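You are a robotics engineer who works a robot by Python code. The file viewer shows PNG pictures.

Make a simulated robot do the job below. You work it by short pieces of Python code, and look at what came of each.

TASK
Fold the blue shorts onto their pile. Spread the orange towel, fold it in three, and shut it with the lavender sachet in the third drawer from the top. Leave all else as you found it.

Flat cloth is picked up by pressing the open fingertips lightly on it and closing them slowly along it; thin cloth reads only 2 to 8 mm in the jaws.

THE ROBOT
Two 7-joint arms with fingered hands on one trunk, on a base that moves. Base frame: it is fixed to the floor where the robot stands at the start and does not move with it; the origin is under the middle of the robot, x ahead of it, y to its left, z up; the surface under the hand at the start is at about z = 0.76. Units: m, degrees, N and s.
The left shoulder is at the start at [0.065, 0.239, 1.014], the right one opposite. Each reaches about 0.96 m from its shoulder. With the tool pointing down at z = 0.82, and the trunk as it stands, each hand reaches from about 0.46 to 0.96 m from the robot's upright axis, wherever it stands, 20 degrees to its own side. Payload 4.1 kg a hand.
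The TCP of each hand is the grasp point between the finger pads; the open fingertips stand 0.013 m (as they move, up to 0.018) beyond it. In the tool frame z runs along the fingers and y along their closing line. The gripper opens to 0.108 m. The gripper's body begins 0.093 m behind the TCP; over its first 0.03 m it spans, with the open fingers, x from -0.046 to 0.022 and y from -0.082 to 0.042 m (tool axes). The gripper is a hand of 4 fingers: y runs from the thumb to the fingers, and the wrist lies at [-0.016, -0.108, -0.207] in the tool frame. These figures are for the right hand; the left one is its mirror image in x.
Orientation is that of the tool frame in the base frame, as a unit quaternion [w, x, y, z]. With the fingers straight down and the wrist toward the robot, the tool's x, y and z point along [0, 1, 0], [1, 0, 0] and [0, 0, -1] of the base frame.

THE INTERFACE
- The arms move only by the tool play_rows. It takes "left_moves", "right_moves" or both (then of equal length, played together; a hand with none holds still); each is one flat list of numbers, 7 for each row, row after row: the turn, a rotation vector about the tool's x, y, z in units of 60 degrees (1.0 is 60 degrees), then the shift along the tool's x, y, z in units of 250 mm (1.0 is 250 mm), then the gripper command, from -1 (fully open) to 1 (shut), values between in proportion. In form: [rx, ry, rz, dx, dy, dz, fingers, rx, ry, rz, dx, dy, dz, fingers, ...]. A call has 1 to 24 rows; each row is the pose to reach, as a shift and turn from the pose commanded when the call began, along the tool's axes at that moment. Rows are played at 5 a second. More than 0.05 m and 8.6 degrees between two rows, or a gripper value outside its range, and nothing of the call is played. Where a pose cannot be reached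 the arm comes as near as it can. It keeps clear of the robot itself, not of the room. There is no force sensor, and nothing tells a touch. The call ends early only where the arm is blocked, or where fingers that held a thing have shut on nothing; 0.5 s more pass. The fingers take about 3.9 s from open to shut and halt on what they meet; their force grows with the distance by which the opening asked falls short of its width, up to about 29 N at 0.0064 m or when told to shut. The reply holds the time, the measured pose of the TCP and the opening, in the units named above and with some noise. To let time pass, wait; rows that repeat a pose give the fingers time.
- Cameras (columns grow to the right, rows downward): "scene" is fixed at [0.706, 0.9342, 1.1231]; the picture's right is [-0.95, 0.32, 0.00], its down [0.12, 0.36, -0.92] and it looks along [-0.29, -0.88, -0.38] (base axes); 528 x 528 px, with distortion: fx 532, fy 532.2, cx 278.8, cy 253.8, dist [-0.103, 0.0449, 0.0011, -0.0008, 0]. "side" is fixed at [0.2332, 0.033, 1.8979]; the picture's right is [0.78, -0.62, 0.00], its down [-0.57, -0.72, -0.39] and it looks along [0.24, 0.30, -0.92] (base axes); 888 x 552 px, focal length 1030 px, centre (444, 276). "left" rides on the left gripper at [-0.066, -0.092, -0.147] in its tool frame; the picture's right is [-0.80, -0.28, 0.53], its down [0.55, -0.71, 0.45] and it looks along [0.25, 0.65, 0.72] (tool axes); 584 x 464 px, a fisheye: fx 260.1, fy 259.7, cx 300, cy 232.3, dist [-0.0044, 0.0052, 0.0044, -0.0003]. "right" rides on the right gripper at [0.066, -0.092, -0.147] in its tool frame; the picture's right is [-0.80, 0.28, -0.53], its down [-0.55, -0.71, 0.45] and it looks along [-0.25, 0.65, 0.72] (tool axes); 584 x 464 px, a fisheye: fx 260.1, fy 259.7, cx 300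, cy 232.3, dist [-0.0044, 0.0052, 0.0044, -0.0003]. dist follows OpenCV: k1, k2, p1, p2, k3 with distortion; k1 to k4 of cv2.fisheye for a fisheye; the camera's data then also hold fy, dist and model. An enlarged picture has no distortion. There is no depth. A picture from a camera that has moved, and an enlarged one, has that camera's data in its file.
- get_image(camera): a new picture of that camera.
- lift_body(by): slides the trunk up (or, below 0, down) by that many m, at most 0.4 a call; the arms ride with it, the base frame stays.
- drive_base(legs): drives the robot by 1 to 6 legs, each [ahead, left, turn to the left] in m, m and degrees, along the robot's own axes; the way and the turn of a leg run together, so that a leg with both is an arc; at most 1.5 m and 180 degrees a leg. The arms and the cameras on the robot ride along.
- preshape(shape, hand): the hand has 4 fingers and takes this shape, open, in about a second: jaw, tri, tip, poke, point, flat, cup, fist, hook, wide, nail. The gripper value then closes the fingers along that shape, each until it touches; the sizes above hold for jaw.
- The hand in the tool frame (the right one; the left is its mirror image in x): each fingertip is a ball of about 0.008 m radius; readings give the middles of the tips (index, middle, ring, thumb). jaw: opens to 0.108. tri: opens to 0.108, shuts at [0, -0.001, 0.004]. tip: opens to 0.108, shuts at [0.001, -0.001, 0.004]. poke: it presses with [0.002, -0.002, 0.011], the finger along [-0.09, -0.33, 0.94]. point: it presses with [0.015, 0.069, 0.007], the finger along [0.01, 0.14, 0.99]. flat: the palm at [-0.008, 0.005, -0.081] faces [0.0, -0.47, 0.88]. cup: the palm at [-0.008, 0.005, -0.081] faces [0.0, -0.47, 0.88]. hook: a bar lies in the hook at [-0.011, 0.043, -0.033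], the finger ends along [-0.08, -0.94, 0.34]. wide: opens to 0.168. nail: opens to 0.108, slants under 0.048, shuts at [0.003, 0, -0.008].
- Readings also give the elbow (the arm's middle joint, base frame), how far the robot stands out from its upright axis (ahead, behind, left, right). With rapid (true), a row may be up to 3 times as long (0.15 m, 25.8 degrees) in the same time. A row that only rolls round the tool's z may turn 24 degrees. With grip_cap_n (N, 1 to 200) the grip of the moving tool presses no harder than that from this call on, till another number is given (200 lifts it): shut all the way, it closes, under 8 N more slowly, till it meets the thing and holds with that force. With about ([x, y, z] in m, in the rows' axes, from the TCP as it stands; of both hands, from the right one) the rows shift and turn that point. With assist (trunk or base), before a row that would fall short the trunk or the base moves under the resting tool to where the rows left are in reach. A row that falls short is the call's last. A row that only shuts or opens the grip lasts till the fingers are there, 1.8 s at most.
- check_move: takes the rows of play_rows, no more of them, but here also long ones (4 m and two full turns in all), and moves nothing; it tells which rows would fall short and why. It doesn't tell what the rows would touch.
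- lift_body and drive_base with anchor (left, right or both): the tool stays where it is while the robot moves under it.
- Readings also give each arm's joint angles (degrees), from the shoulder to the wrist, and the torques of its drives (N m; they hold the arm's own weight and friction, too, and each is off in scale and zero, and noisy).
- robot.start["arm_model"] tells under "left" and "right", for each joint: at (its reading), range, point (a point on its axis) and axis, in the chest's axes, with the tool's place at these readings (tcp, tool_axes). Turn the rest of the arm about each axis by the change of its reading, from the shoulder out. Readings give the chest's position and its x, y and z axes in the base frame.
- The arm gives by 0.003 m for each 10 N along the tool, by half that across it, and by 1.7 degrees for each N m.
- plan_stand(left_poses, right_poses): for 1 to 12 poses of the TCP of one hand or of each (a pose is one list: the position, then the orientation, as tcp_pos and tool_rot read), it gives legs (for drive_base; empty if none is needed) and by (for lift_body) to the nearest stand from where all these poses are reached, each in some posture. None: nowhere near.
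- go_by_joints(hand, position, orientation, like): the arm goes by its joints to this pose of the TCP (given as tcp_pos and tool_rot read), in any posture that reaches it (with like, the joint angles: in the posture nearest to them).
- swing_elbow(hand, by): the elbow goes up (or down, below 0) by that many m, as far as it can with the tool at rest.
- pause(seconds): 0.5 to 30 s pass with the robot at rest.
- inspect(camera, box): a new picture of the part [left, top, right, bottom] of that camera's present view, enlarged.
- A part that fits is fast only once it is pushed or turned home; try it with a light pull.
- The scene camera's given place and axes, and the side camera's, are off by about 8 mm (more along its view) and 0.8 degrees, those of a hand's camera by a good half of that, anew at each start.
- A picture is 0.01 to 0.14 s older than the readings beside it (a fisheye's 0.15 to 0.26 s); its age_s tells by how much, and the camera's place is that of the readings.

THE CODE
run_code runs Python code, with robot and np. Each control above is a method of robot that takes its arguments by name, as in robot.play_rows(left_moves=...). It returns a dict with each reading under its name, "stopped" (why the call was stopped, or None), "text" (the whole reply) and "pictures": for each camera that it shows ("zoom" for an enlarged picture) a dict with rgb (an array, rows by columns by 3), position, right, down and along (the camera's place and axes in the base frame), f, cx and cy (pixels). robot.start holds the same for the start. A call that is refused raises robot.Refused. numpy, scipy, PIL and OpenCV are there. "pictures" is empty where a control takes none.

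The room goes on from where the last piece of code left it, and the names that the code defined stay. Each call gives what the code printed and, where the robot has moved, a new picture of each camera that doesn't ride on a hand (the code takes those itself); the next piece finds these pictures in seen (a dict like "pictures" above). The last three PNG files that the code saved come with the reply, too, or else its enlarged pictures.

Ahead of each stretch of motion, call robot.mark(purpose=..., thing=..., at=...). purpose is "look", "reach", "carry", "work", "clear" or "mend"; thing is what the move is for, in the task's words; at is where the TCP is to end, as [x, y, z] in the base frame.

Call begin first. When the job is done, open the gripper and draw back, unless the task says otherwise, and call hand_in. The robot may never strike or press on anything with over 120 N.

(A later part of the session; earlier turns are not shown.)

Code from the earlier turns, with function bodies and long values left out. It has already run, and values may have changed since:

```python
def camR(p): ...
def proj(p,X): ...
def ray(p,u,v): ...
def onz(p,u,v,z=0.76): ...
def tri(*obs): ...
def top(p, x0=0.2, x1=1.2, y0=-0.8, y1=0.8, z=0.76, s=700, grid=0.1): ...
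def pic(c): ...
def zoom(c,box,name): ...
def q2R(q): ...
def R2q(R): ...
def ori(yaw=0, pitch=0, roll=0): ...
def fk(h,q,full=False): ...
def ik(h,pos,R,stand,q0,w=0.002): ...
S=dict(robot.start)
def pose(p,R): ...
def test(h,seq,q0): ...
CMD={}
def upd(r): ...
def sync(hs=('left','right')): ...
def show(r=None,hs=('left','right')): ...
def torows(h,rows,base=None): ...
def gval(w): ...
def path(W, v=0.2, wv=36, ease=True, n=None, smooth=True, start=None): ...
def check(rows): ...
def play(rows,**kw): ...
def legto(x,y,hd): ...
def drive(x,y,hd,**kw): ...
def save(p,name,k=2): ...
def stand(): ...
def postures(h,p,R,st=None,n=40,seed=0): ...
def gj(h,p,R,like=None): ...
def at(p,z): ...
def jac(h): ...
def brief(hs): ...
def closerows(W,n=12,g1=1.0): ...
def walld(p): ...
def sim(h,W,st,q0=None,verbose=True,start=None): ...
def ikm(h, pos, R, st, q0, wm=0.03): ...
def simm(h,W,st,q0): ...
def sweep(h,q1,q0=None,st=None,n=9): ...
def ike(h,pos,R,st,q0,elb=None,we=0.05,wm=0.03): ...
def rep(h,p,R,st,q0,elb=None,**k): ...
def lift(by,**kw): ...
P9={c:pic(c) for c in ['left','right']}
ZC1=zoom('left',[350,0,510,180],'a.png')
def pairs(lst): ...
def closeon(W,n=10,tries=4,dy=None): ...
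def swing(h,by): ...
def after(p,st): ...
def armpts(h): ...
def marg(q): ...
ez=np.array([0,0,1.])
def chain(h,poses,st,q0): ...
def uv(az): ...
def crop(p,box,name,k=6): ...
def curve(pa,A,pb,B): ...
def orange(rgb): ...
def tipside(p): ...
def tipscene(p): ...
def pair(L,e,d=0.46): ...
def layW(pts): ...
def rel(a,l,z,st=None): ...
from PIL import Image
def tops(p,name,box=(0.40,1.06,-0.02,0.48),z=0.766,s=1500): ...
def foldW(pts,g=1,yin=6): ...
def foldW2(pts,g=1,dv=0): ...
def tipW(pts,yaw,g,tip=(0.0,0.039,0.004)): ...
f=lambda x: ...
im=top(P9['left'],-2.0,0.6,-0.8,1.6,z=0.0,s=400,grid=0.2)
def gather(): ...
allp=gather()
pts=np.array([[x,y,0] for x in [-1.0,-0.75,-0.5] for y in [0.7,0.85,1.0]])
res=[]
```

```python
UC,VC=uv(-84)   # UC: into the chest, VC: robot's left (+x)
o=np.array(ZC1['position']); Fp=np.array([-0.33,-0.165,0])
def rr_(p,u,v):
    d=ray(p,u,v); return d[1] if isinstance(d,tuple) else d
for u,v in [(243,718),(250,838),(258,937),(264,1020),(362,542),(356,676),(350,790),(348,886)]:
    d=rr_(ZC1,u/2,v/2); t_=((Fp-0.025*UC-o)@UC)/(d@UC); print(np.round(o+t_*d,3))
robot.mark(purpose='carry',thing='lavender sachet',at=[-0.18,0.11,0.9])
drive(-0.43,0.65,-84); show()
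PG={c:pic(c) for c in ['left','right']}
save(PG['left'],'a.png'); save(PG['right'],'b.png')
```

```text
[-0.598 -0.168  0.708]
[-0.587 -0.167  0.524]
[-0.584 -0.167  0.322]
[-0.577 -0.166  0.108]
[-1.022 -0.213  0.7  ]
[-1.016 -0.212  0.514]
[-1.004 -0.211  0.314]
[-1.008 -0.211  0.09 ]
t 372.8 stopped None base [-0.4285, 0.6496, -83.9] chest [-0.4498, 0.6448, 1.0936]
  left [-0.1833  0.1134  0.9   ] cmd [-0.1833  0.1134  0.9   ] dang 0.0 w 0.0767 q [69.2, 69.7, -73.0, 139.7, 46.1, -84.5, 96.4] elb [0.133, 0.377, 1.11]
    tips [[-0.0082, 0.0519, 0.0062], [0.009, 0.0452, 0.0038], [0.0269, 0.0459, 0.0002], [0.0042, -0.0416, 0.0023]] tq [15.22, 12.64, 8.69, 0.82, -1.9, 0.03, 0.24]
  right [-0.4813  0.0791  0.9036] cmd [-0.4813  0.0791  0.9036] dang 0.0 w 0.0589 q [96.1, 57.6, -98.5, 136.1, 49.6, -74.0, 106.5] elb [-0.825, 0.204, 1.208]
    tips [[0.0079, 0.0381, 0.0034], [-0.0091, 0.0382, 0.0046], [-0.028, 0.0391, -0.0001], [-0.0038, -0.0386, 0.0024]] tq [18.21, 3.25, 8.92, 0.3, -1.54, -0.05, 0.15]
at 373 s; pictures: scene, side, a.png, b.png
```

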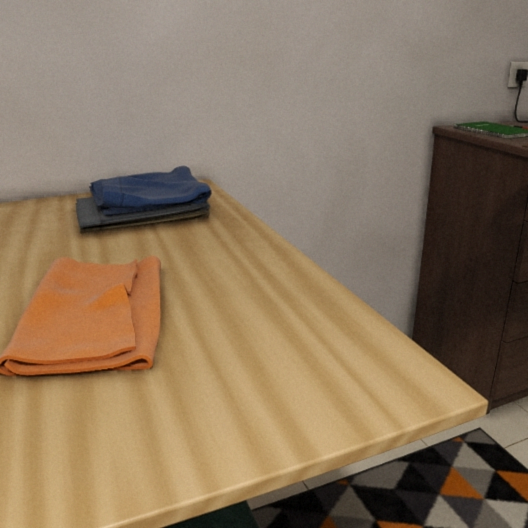

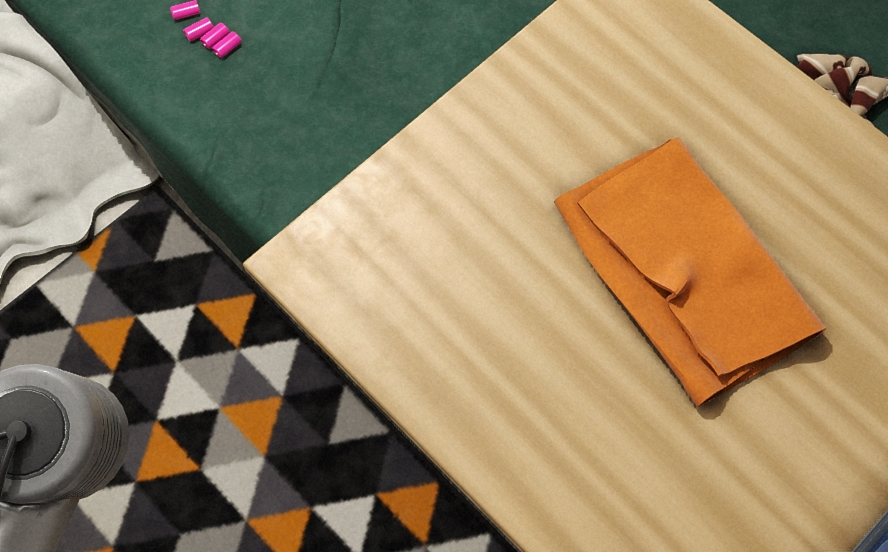

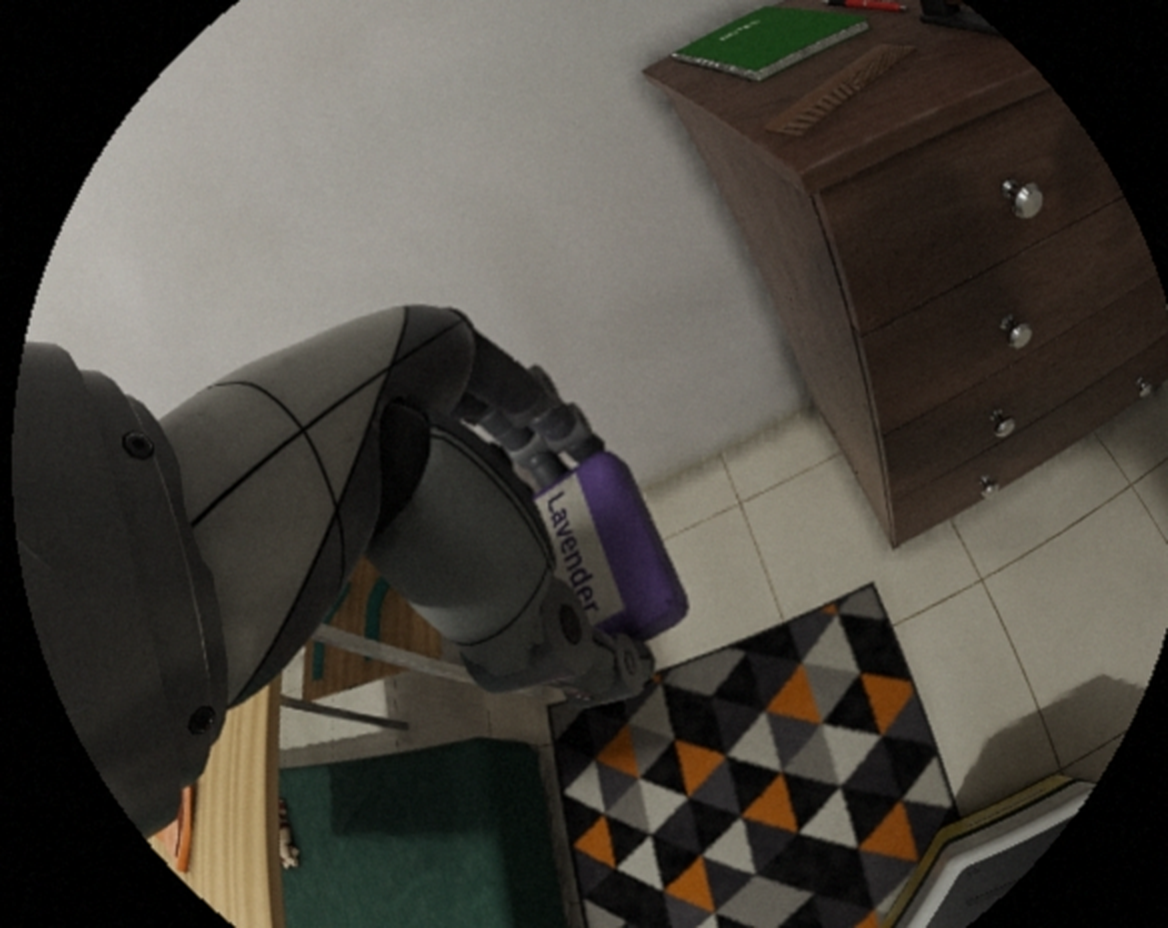

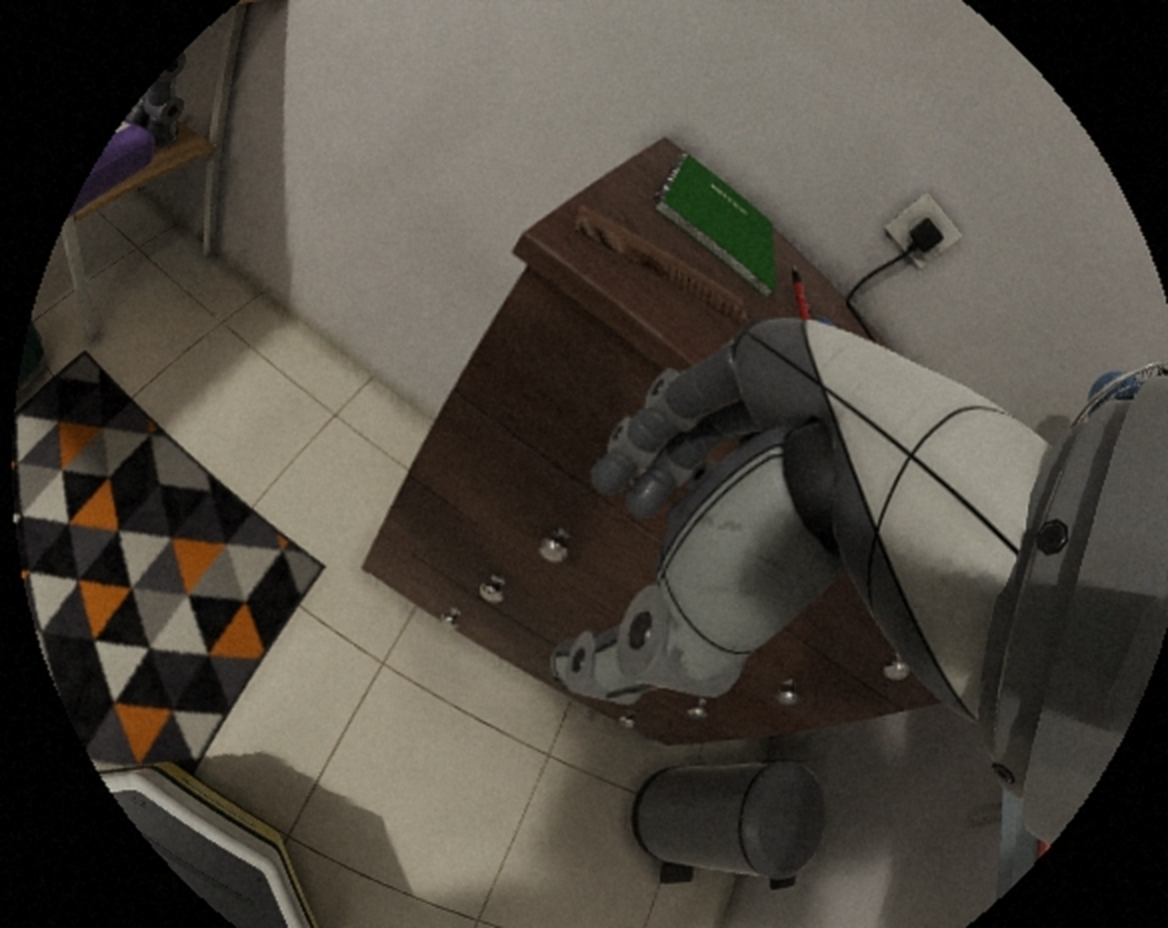

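```python
ZL=zoom('left',[420,70,580,290],'a.png'); ZR=zoom('right',[170,200,400,400],'b.png')
Lp,Rp=PG['left'],PG['right']
T=lambda a,b:tri((Lp,a[0]/2,a[1]/2),(Rp,b[0]/2,b[1]/2))
for n,a,b in [('k2',(1019,335),(553,549)),('k3',(1004,425),(491,591)),('k4',(990,489),(450,620)),('k4far',(1145,387),(626,721)),('top corner',(803,177),(522,236)),('top back',(643,71),(666,139)),('bottom',(895,547),(363,568)),('j12',(862,335),(455,388)),('j23',(883,436),(408,474))]:
    r=T(a,b); print(n,np.round(r[0],3),round(r[1][0],4))
print('k3 3 views',tri((Lp,502,212.5),(Rp,245.5,295.5),(ZC1,129,468.5)))
print('k3far',tri((Rp,697/2,712/2),(ZC1,175,395)))
print('bin',[np.round(onz(Rp,u/2,v/2,0.0),3) for u,v in [(633,815),(660,770),(655,858)]], 'chest far bottom',onz(Rp,665/2,745/2,0.02))
```

```text
k2 [-0.54  -0.136  0.555] 0.0012
k3 [-0.541 -0.141  0.349] 0.0007
k4 [-0.547 -0.15   0.104] 0.0012
k4far [-0.982 -0.197  0.097] 0.0006
top corner [-0.337 -0.118  0.855] 0.0004
top back [-0.294 -0.561  0.853] 0.0004
bottom [-0.346 -0.175 -0.072] 0.0005
j12 [-0.349 -0.14   0.657] 0.0002
j23 [-0.349 -0.145  0.456] 0.0001
k3 3 views (array([-0.53822993, -0.13668518,  0.36074979]), [0.002014192339348374, 0.0012562542466195918, 0.0016509268465901515])
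k3far (array([-0.97520426, -0.19534578,  0.33245689]), [0.0014540686087330004, 0.001454068608732886])
bin [array([-1.166, -0.039,  0.   ]), array([-1.186, -0.173,  0.   ]), array([-1.278,  0.035,  0.   ])] chest far bottom [-1.15662812 -0.22990787  0.02      ]
at 373 s; pictures: a.png, b.png
```

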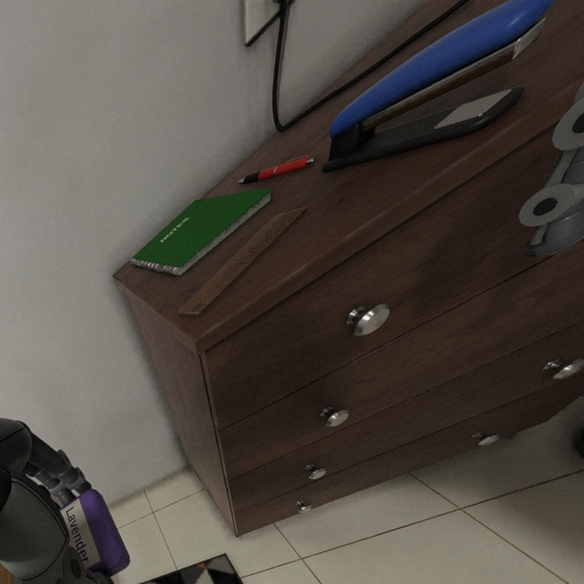

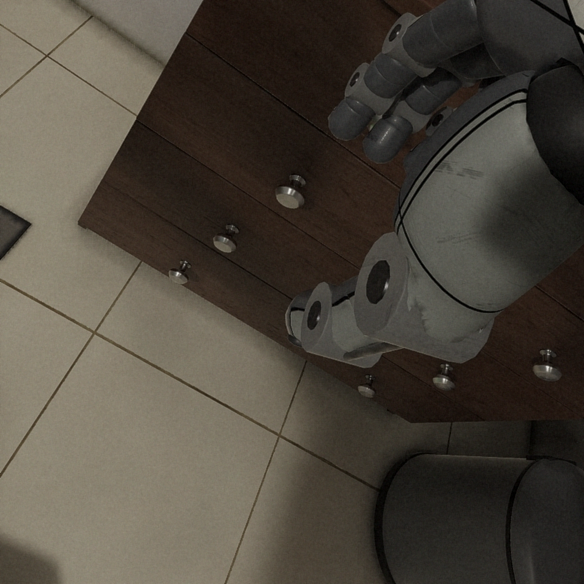

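```python
robot.mark(purpose='reach',thing='knob of the third drawer',at=[-0.535,-0.135,0.37])
ZR0=ZR; ZL0=ZL
lift(-0.4); show()
PH={c:pic(c) for c in ['left','right']}
save(PH['left'],'a.png'); save(PH['right'],'b.png')
K=np.array([-0.535,-0.13,0.372]); RK=ori(-84+90,0,-80)
q=S['right_joint angles']
for p,R in [(K-0.17*UC+0.06*ez,ori(-84+45,20,-35)),(K-0.09*UC+0.01*ez,RK),(K,RK),(K-0.2*UC,RK),(K-0.3*UC,RK)]: q=rep('right',p,R,stand(),q)
```

```text
t 378.4 stopped None base [-0.4285, 0.6496, -83.8] chest [-0.4435, 0.6471, 0.6927]
  left [-0.1827  0.1141  0.501 ] cmd [-0.1827  0.1141  0.501 ] dang 0.0 w 0.0769 q [69.8, 68.8, -73.0, 139.5, 46.6, -85.2, 96.8] elb [0.129, 0.372, 0.709]
    tips [[-0.0082, 0.0519, 0.0062], [0.0098, 0.045, 0.0041], [0.0269, 0.0459, 0.0002], [0.0039, -0.0409, 0.0029]] tq [15.32, 11.45, 8.69, 0.89, -2.18, 0.04, 0.38]
  right [-0.481   0.0801  0.5046] cmd [-0.481   0.0801  0.5046] dang 0.0 w 0.0589 q [96.2, 58.7, -98.6, 136.3, 49.7, -73.5, 105.8] elb [-0.831, 0.207, 0.809]
    tips [[0.0079, 0.0381, 0.0034], [-0.0091, 0.0382, 0.0046], [-0.028, 0.0391, -0.0001], [-0.0038, -0.0386, 0.0024]] tq [17.44, 4.0, 8.69, 0.6, -1.62, -0.05, 0.23]
  r [-0.55  0.04  0.43] q [  76.   69. -115.  130.  -21.  -61.   86.] marg 14 err 0.0 elb [-0.9   0.26  0.73] wr [-0.61  0.23  0.56] wall 0.88 0.82
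  r [-0.54 -0.04  0.38] q [  62.   63. -104.   96.  -80.  -39.   79.] marg 43 err 0.0 elb [-0.9   0.26  0.65] wr [-0.67  0.15  0.43] wall 0.88 0.75
  r [-0.54 -0.13  0.37] q [ 63.  56. -98.  78. -93. -32.  98.] marg 49 err 0.0 elb [-0.86  0.23  0.63] wr [-0.66  0.06  0.42] wall 0.85 0.66
  r [-0.56  0.07  0.37] q [ 46.  69. -96. 112. -79. -42.  62.] marg 32 err 0.0 elb [-0.95  0.32  0.62] wr [-0.68  0.26  0.42] wall 0.95 0.86
  r [-0.57  0.17  0.37] q [ 33.  73. -94. 124. -82. -47.  51.] marg 20 err 0.0 elb [-0.98  0.38  0.6 ] wr [-0.7   0.36  0.42] wall 1.01 0.96
at 378 s; pictures: scene, side, a.png, b.png
```

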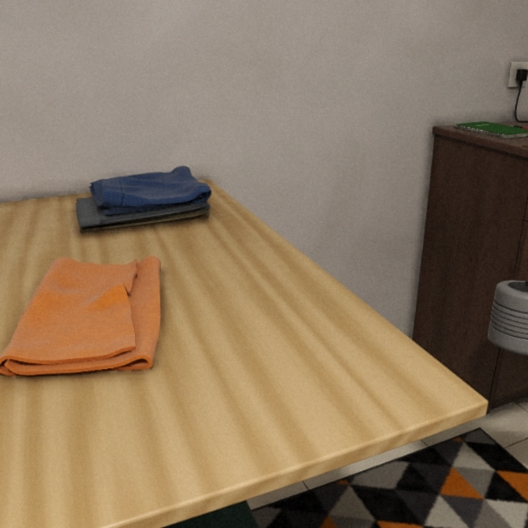

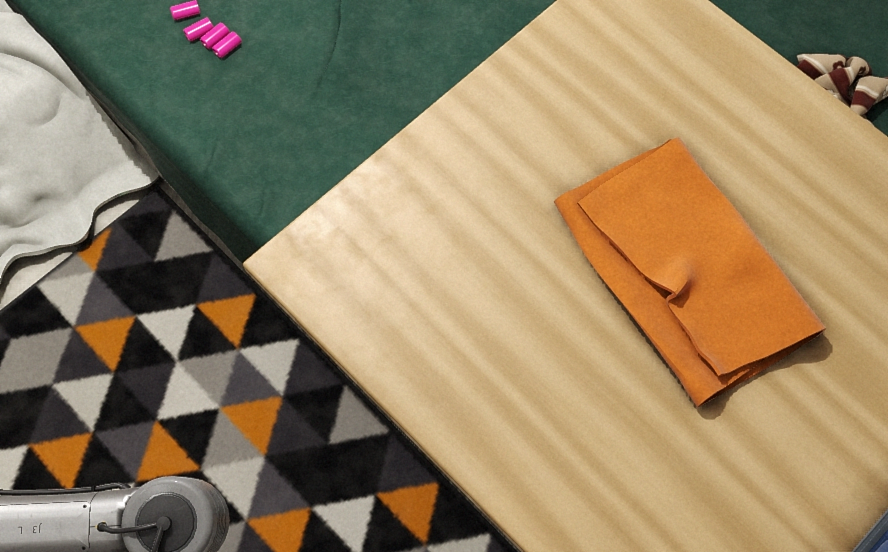

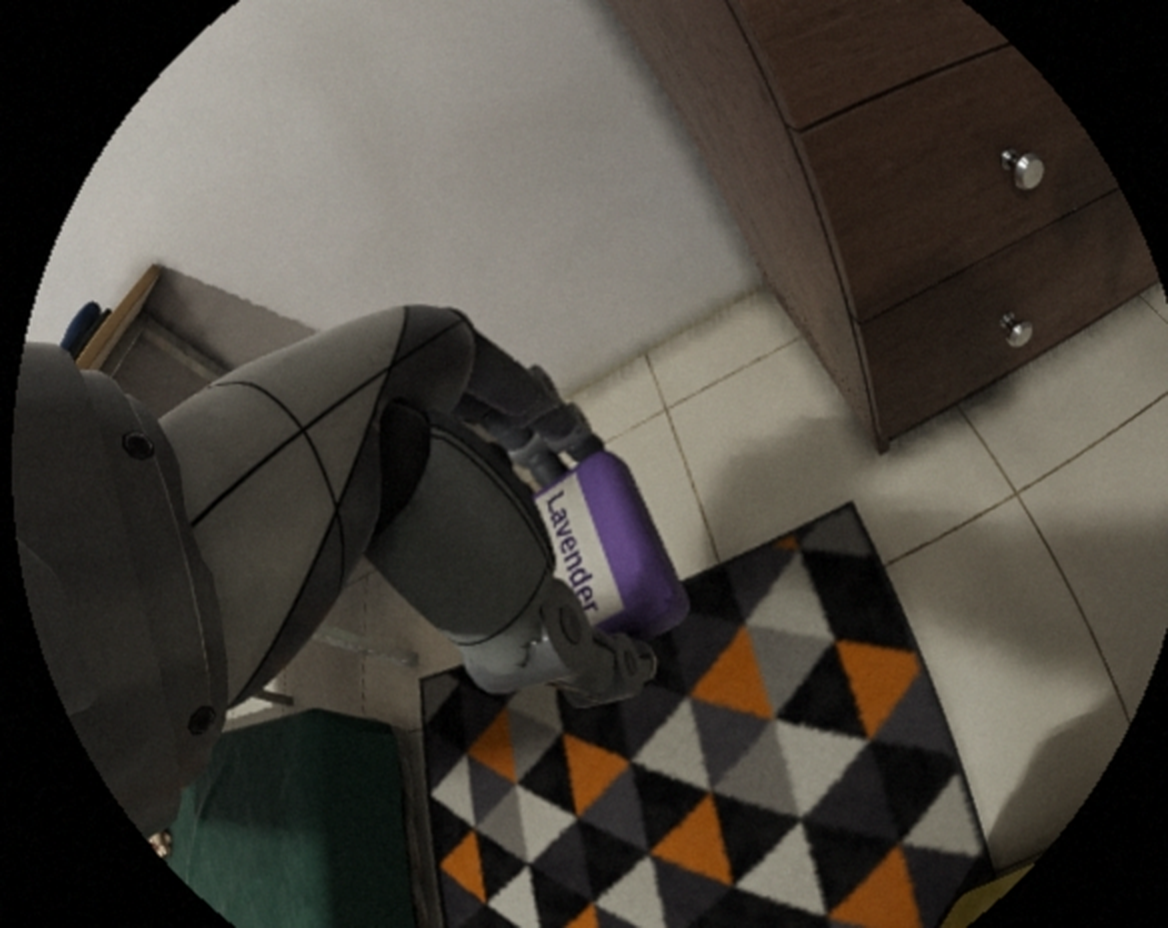

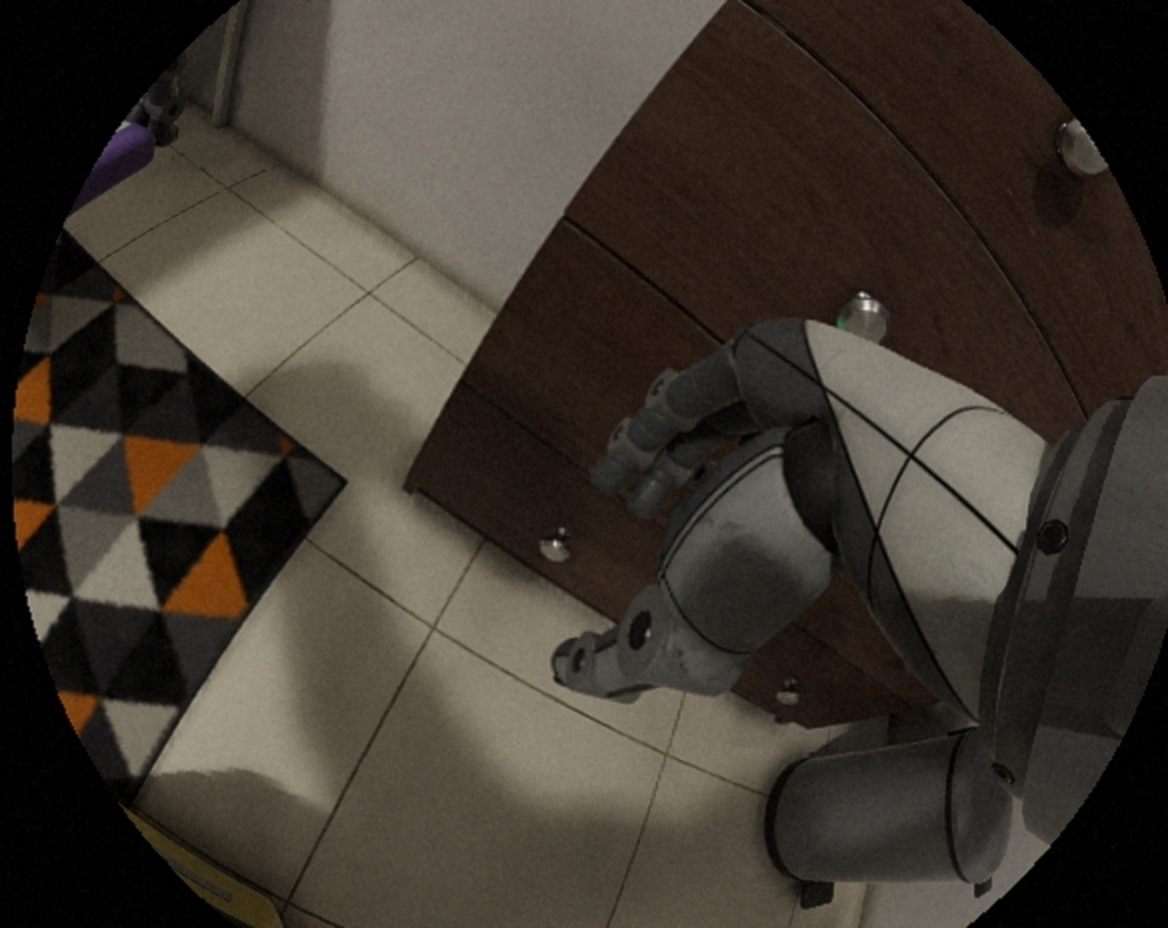

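```python
def T2(c,a,b): 
    r=tri((PG[c],a[0]/2,a[1]/2),(PH[c],b[0]/2,b[1]/2)); return np.round(r[0],4),round(r[1][0],4)
print('L k3',T2('left',(1004,425),(1029,172)),'L k4',T2('left',(990,489),(1019,334)))
print('R k2',T2('right',(553,549),(864,322)),'R k4',T2('right',(450,620),(555,547)),'R k4far',T2('right',(626,721),(788,693)))
print('L j23',T2('left',(883,436),(798,131)),'R j23',T2('right',(408,474),(566,217)),'R j12',T2('right',(455,388),(742,1)))
print('LR k4',tri((PH['left'],1019/2,334/2),(PH['right'],555/2,547/2)))
print('LR j34',tri((PH['left'],860/2,321/2),(PH['right'],461/2,381/2)))
# direction of the joint line 2/3 and of floor joints
zj=0.475
for c,pp in [('right',[(566,217),(650,280),(720,340)]),('left',[(798,131),(900,87),(1005,46)])]:
    P_=np.array([onz(PH[c],u/2,v/2,zj) for u,v in pp]); d=P_[-1]-P_[0]; print(c,P_.round(3),np.degrees(np.arctan2(-d[1],-d[0])))
P_=np.array([onz(PH['right'],u/2,v/2,0) for u,v in [(309,540),(432,626),(665,755),(765,797)]]); d=P_[-1]-P_[0]; print(P_.round(3),np.degrees(np.arctan2(-d[1],-d[0])))
```

```text
L k3 (array([-0.5313, -0.1244,  0.3794]), 0.0026) L k4 (array([-0.526 , -0.121 ,  0.1793]), 0.0014)
R k2 (array([-0.5348, -0.126 ,  0.5738]), 0.001) R k4 (array([-0.5369, -0.1262,  0.1771]), 0.0013) R k4far (array([-0.9319, -0.1659,  0.1821]), 0.0023)
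L j23 (array([-0.3463, -0.1285,  0.4838]), 0.0015) R j23 (array([-0.352 , -0.1303,  0.4813]), 0.0002) R j12 (array([-0.3513, -0.1352,  0.663 ]), 0.0013)
LR k4 (array([-0.54012622, -0.13748307,  0.1565243 ]), [0.002022847216466845, 0.002022847216466852])
LR j34 (array([-0.35029119, -0.13958566,  0.27393773]), [0.0021822900884042374, 0.002182290088404203])
right [[-0.349 -0.142  0.475]
 [-0.423 -0.152  0.475]
 [-0.49  -0.158  0.475]] 6.6733887311643345
left [[-0.352 -0.145  0.475]
 [-0.439 -0.149  0.475]
 [-0.548 -0.157  0.475]] 3.4013895734281006
[[-0.306 -0.004  0.   ]
 [-0.496 -0.025  0.   ]
 [-0.896 -0.063  0.   ]
 [-1.141 -0.088  0.   ]] 5.739934415081485
at 378 s; pictures: none, as the robot has not moved
```

```python
UC,VC=uv(-84.2); K=np.array([-0.533,-0.125,0.379]); RK=ori(-84.2+90,0,-82); g55=gval(0.055)
W={'right':[(K-0.16*UC+0.06*ez+0.02*VC,ori(-84+45,15,-35),g55),(K-0.10*UC+0.01*ez,ori(-84+80,3,-72),g55),(K-0.045*UC,RK,g55)]}
rows=path(W,wv=40); c=check(rows)
if 'short' not in c['text']:
    play(rows); show()
    PI={c:pic(c) for c in ['left','right']}
    ZL=zoom('left',[440,20,584,160],'a.png'); ZR=zoom('right',[220,180,420,380],'b.png')
```

```text
17 rows: every row is in reach
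right fingertips at the last pose, as now bent (base frame): [[-0.499, -0.08, 0.37], [-0.499, -0.082, 0.387], [-0.498, -0.081, 0.407], [-0.574, -0.088, 0.383]]
t 383.1 stopped None base [-0.4285, 0.6496, -83.8] chest [-0.4438, 0.647, 0.6922]
  left [-0.1827  0.1141  0.5004] cmd [-0.1827  0.1141  0.501 ] dang 0.0 w 0.0769 q [69.7, 68.8, -72.9, 139.5, 46.5, -85.2, 96.8] elb [0.129, 0.372, 0.709]
    tips [[-0.0082, 0.0519, 0.0062], [0.0098, 0.045, 0.0041], [0.0269, 0.0459, 0.0002], [0.0039, -0.0409, 0.0029]] tq [16.16, 12.31, 8.85, 1.12, -2.02, -0.05, 0.27]
  right [-0.5369 -0.0809  0.3791] cmd [-0.5375 -0.0802  0.379 ] dang 0.29 w 0.0556 q [77.5, 54.4, -123.6, 90.1, -70.8, -49.2, 83.4] elb [-0.847, 0.203, 0.686]
    tips [[0.0076, 0.0349, 0.0042], [-0.01, 0.0359, 0.0041], [-0.0284, 0.0354, 0.0002], [-0.0027, -0.0348, 0.0028]] tq [19.55, 7.58, 7.4, 1.36, 0.31, -1.2, 0.21]
at 383 s; pictures: scene, side, a.png, b.png
```

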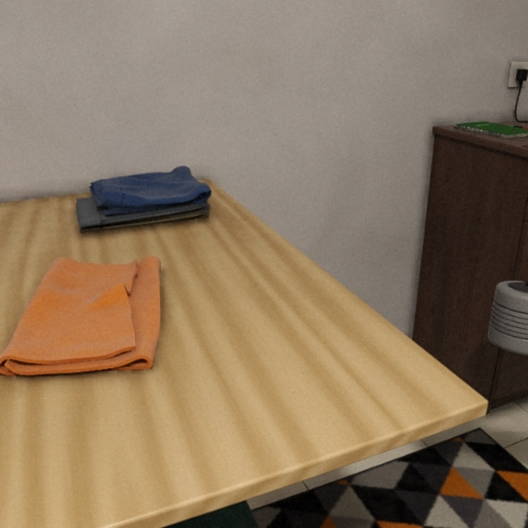

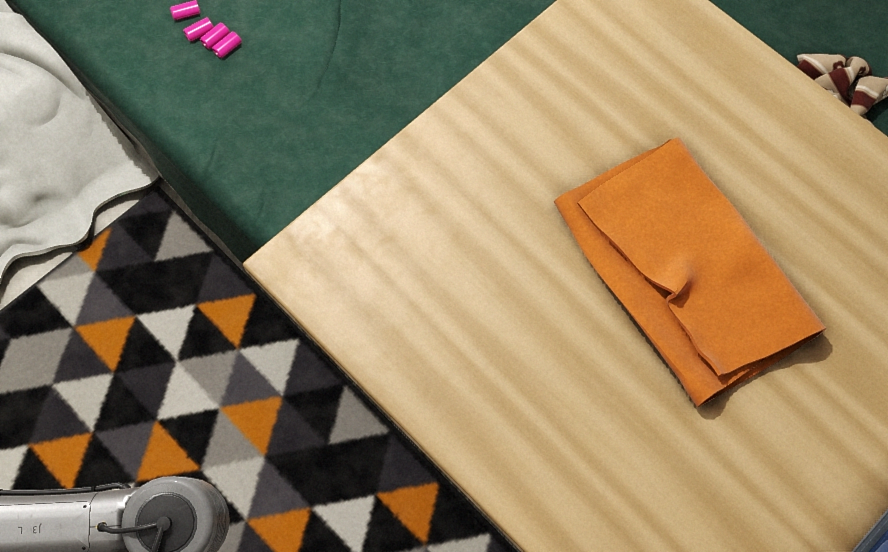

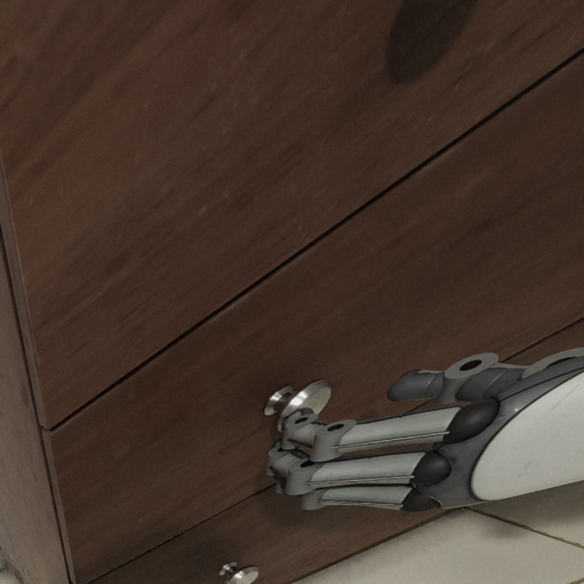

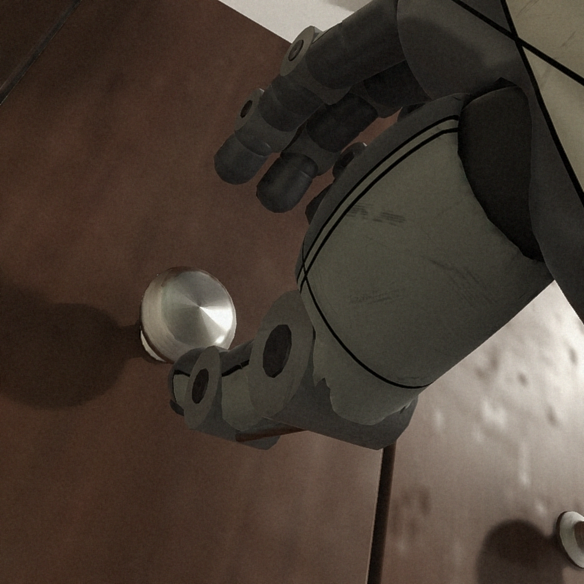

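```python
print(tri((ZR,198,313),(ZL,309,402)))
print(tri((ZR,198,313),(ZR0,225,245)))
print(tri((ZR,198,313),(ZR0,225,245),(ZL,309,402)))
# calibrate each view with the fingertips
tp=np.array(S['right_tcp_pos']); Rm=CMD['right'][1]
tips=[tp+Rm.apply(t) for t in S['right_fingertips']]
print('proj tips ZR',np.round(proj(ZR,np.array(tips)),0)); print('proj tips ZL',np.round(proj(ZL,np.array(tips)),0))
print('knob',np.round(proj(ZR,K)),np.round(proj(ZL,K)),'rosette',np.round(proj(ZL,K+0.027*UC)),np.round(proj(ZR,K+0.027*UC)))
d=np.linalg.norm(K-np.array(ZR['position'])); print('diam',97/ZR['f']*d)
```

```text
(array([-0.53134544, -0.1182303 ,  0.38527709]), [0.0008153710626885147, 0.0008153710626884527])
(array([-0.53597085, -0.11814816,  0.38564035]), [0.004647095985569897, 0.004647095985569989])
(array([-0.53488486, -0.11926387,  0.38512493]), [0.00410036368325331, 0.005415778018257678, 0.001894058800524718])
proj tips ZR [[234. 173.]
 [276. 199.]
 [325. 225.]
 [193. 392.]]
proj tips ZL [[291. 462.]
 [294. 441.]
 [306. 416.]
 [416. 382.]]
knob [173. 319.] [301. 408.] rosette [272. 400.] [148. 341.]
diam 0.03443142685016523
at 383 s; pictures: none, as the robot has not moved
```

```python
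print(tri((ZR,197,321),(ZL,319,396)))
print(tri((ZR,197,321),(ZL,314,399)))
print('rosette',tri((ZR,170,343),(ZL,288,394)))
Image.fromarray(ZL['rgb']).crop((240,330,460,520)).resize((1100,950),Image.BICUBIC).save('a.png')
```

```text
(array([-0.53560206, -0.11697243,  0.38612781]), [0.0017187779047908491, 0.0017187779047907997])
(array([-0.53421795, -0.1181491 ,  0.38572331]), [0.0007368472081838519, 0.0007368472081838156])
rosette (array([-0.5327468 , -0.1413669 ,  0.38483511]), [0.00027062912836273276, 0.0002706291283626275])
at 383 s; pictures: a.png
```

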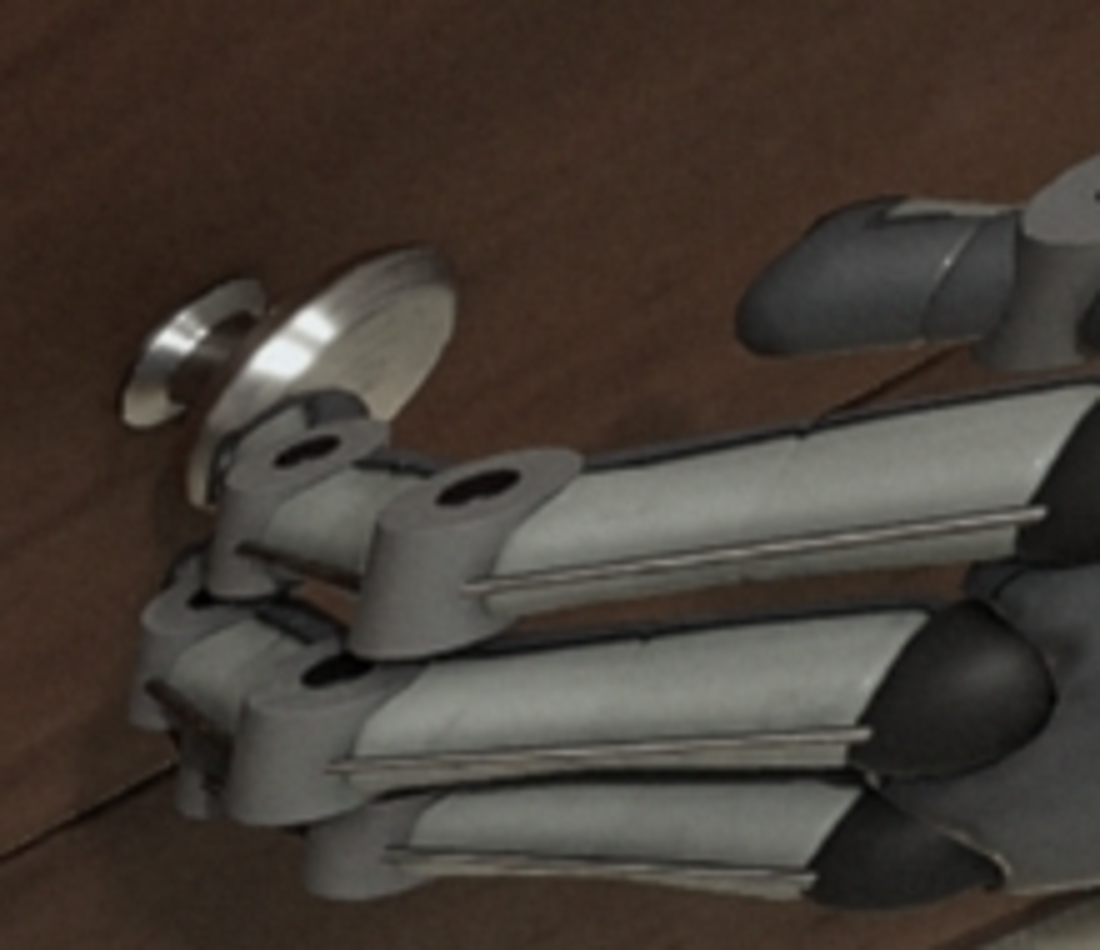

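```python
K=np.array([-0.534,-0.118,0.3855]); GK=K+0.013*UC
rows=path({'right':[(K-0.015*UC,RK,g55),(GK,RK,g55)]},v=0.07)
play(rows); brief(['right'])
closeon({'right':(GK,RK)},n=6); brief(['right'])
ZL=zoom('left',[470,50,584,140],'a.png'); ZR=zoom('right',[220,180,420,380],'b.png')
```

```text
r cmd [-0.5327 -0.1309  0.3855] d [ 1.1 -0.2  0.4] ang [-0.3  0.1 -0.1] w 0.0556 tipz [4.2, 4.4, 0.2, 2.8] tipy [34.9, 35.3, 35.4, -34.8] tq [21.27, 7.86, 7.31, -1.02, 0.7, -1.02, 0.32]
r cmd [-0.5327 -0.1309  0.3855] d [-2.6 -2.7  1.2] ang [-0.6  0.3 -0.2] w 0.0224 tipz [3.2, 0.8, -0.7, 2.6] tipy [18.1, 11.6, 18.6, -17.3] tq [21.66, 0.38, 8.9, 3.78, -0.35, -0.68, 0.63]
at 388 s; pictures: scene, side, a.png, b.png
```

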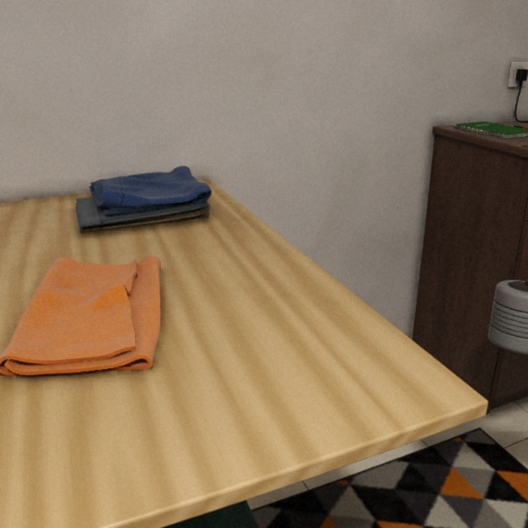

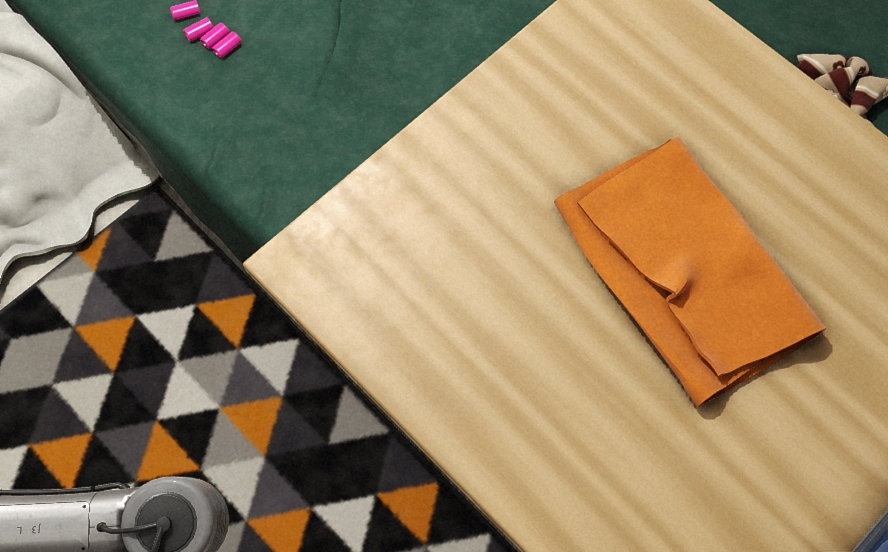

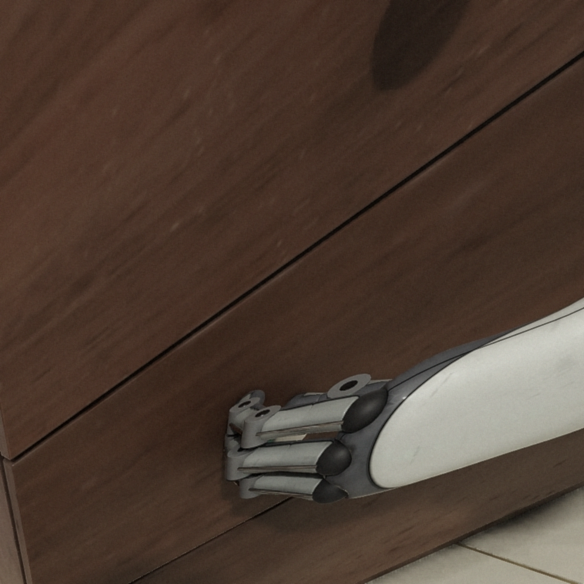

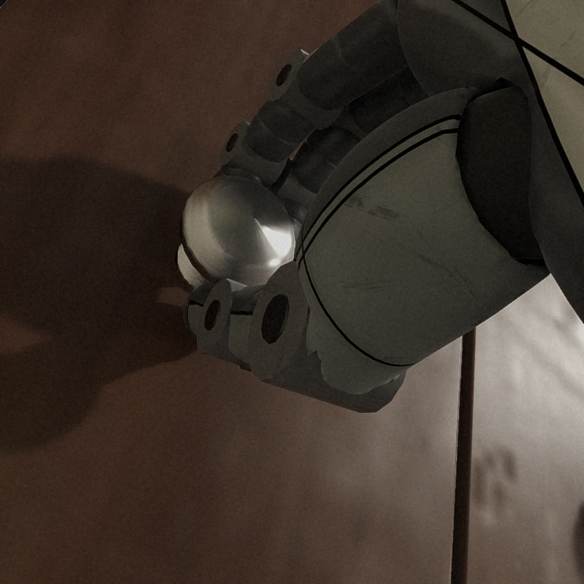

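```python
robot.mark(purpose='work',thing='third drawer',at=list(GK-0.30*UC))
def lag():
    d=np.array(S['right_tcp_pos'])-np.array(CMD['right'][0]); return round(d@UC*1000,1),round(d@VC*1000,1),round(d[2]*1000,1)
GK2=GK+np.array([-0.002,0,0.0008])
play(path({'right':[(GK2-0.015*UC,RK,1)]},n=4)); brief(['right']); print(lag(),S['stopped'])
if lag()[0]<8 and S['right_grip_width']>0.01 and not S['stopped']:
    play(path({'right':[(GK2-0.20*UC,RK,1)]},v=0.09)); brief(['right']); print(lag(),S['stopped'])
PI={c:pic(c) for c in ['left','right']}
save(PI['left'],'a.png'); save(PI['right'],'b.png')
```

```text
r cmd [-0.5362 -0.116   0.3863] d [-1.9 -5.8  0.7] ang [-0.4  0.3 -0.4] w 0.0214 tipz [3.1, 0.6, -0.6, 2.4] tipy [18.5, 12.9, 16.7, -15.1] tq [20.54, 2.09, 8.21, 6.33, -1.12, -0.96, 0.4]
(np.float64(5.6), np.float64(-2.5), np.float64(0.7)) None
r cmd [-0.5549  0.068   0.3863] d [-2.  -3.3  0.6] ang [-0.7  0.3 -0.1] w 0.0216 tipz [3.1, 1.3, -0.4, 2.4] tipy [19.5, 11.8, 14.6, -15.1] tq [13.62, 1.76, 6.04, 8.01, -1.44, 0.66, 0.64]
(np.float64(3.1), np.float64(-2.3), np.float64(0.6)) None
at 393 s; pictures: scene, side, a.png, b.png
```

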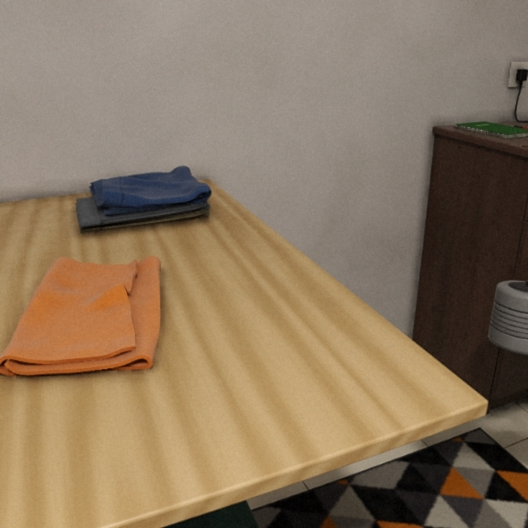

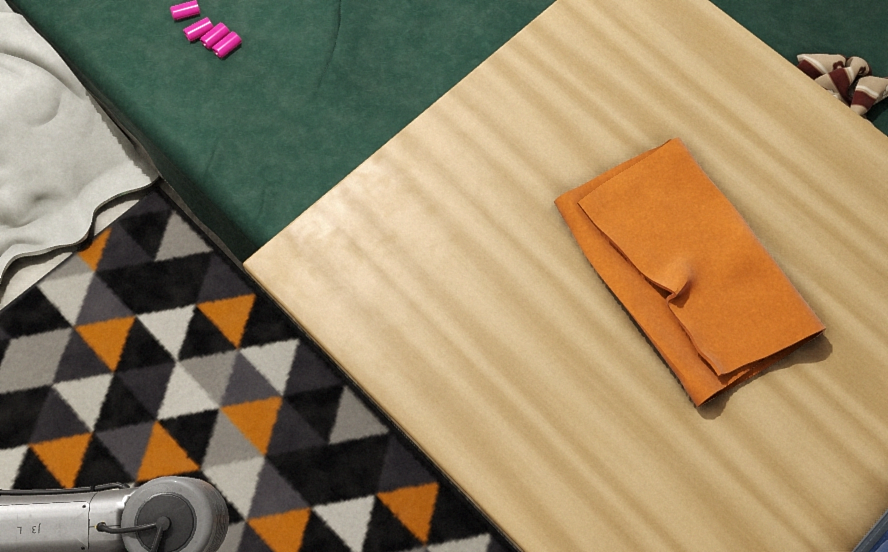

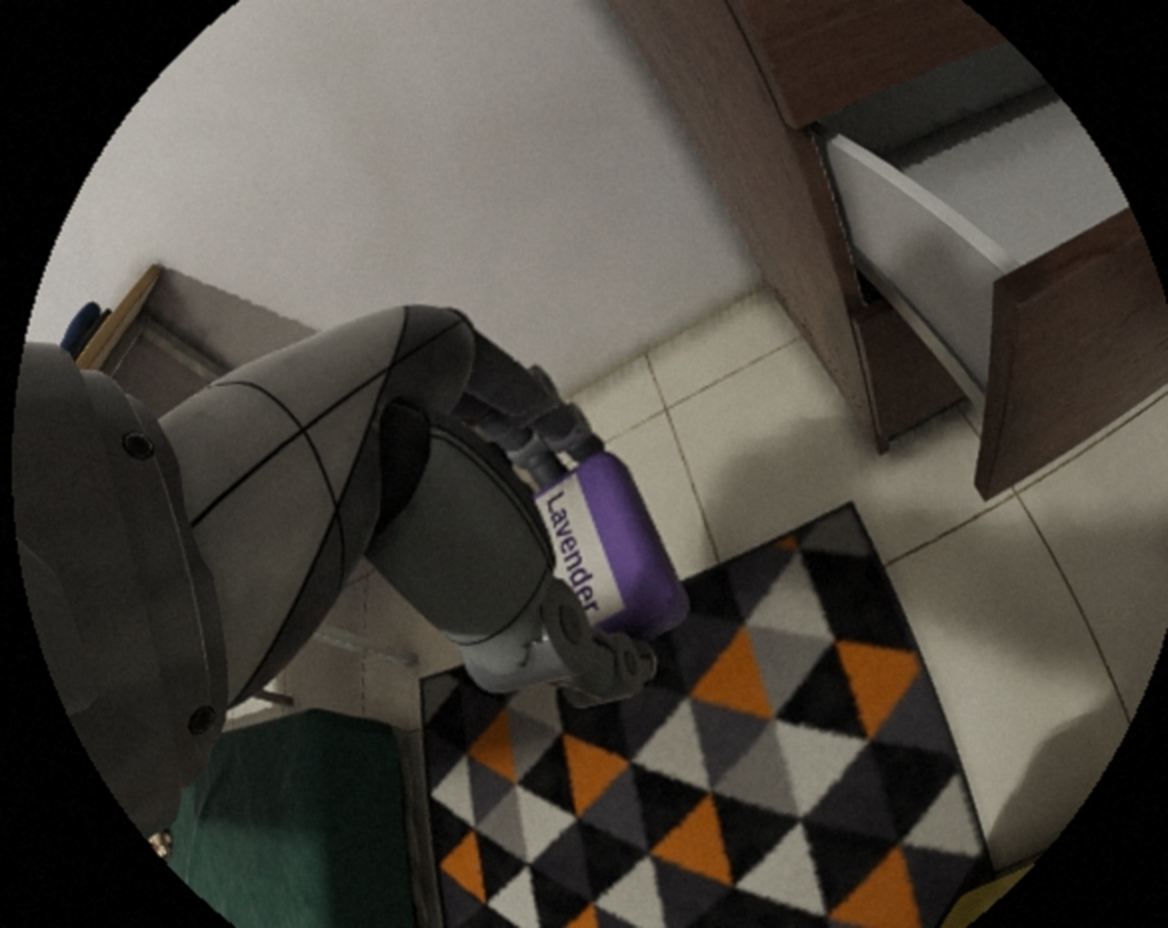

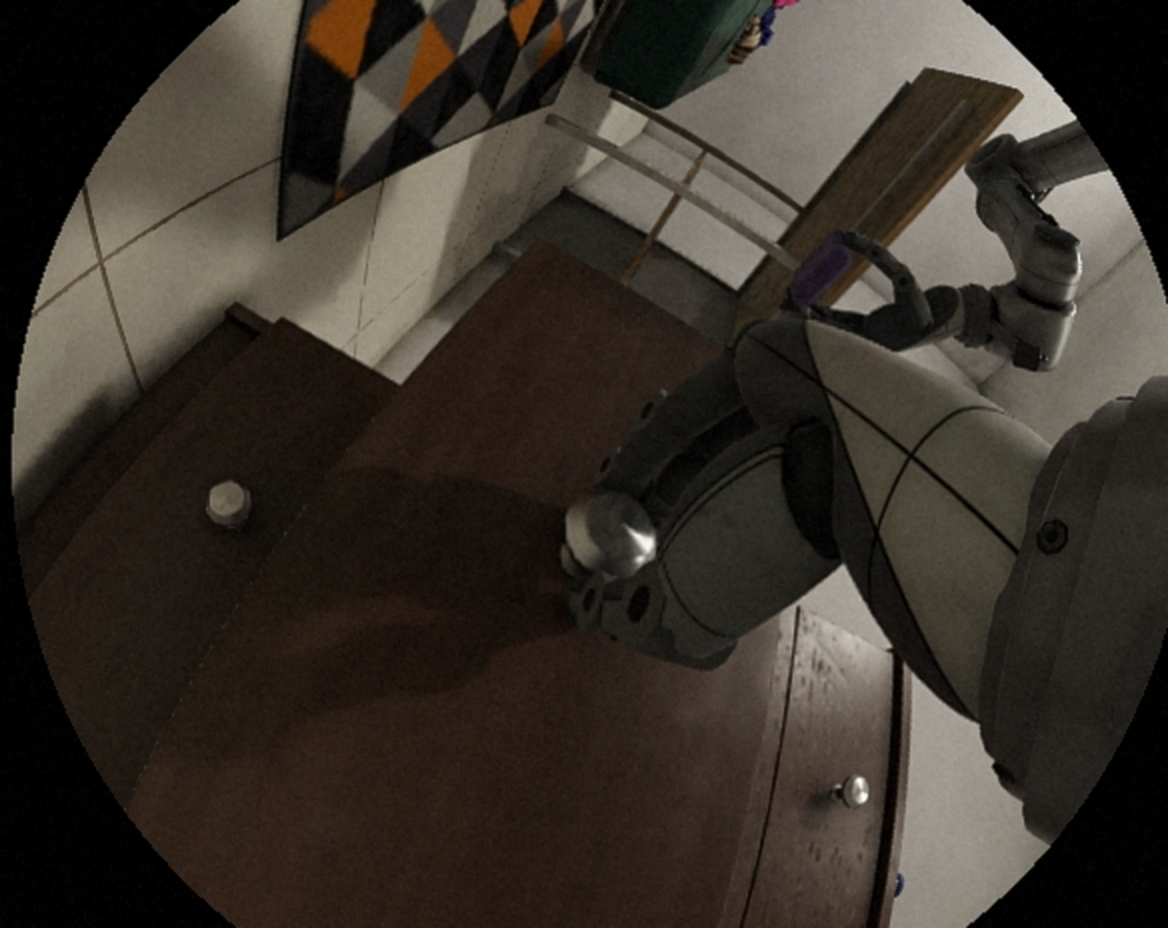

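```python
for d_,n_ in [(0.25,4),(0.265,2),(0.28,2),(0.295,2),(0.31,2)]:
    play(path({'right':[(GK2-d_*UC,RK,1)]},n=n_,ease=False)); l=lag(); print(d_,l,S['right_grip_width'],S['stopped'],S['right_joint angles'])
    if l[0]>7 or S['stopped']: break
DOPEN=d_
PI={c:pic(c) for c in ['left','right']}
save(PI['left'],'a.png'); save(PI['right'],'b.png')
```

```text
0.25 (np.float64(2.7), np.float64(-2.2), np.float64(0.5)) 0.0216 None [62.8, 66.3, -121.6, 121.0, -71.6, -61.8, 54.1]
0.265 (np.float64(3.0), np.float64(-2.2), np.float64(0.5)) 0.0216 None [61.4, 66.6, -121.8, 122.7, -72.3, -62.9, 52.3]
0.28 (np.float64(3.0), np.float64(-2.1), np.float64(0.6)) 0.0211 None [59.8, 66.9, -122.0, 124.3, -73.0, -64.1, 50.5]
0.295 (np.float64(2.8), np.float64(-2.1), np.float64(0.7)) 0.0211 None [58.2, 67.2, -122.2, 125.9, -74.0, -65.3, 48.7]
0.31 (np.float64(2.3), np.float64(-2.1), np.float64(0.7)) 0.0211 None [57.3, 66.9, -123.7, 127.2, -74.9, -67.3, 47.3]
at 397 s; pictures: scene, side, a.png, b.png
```

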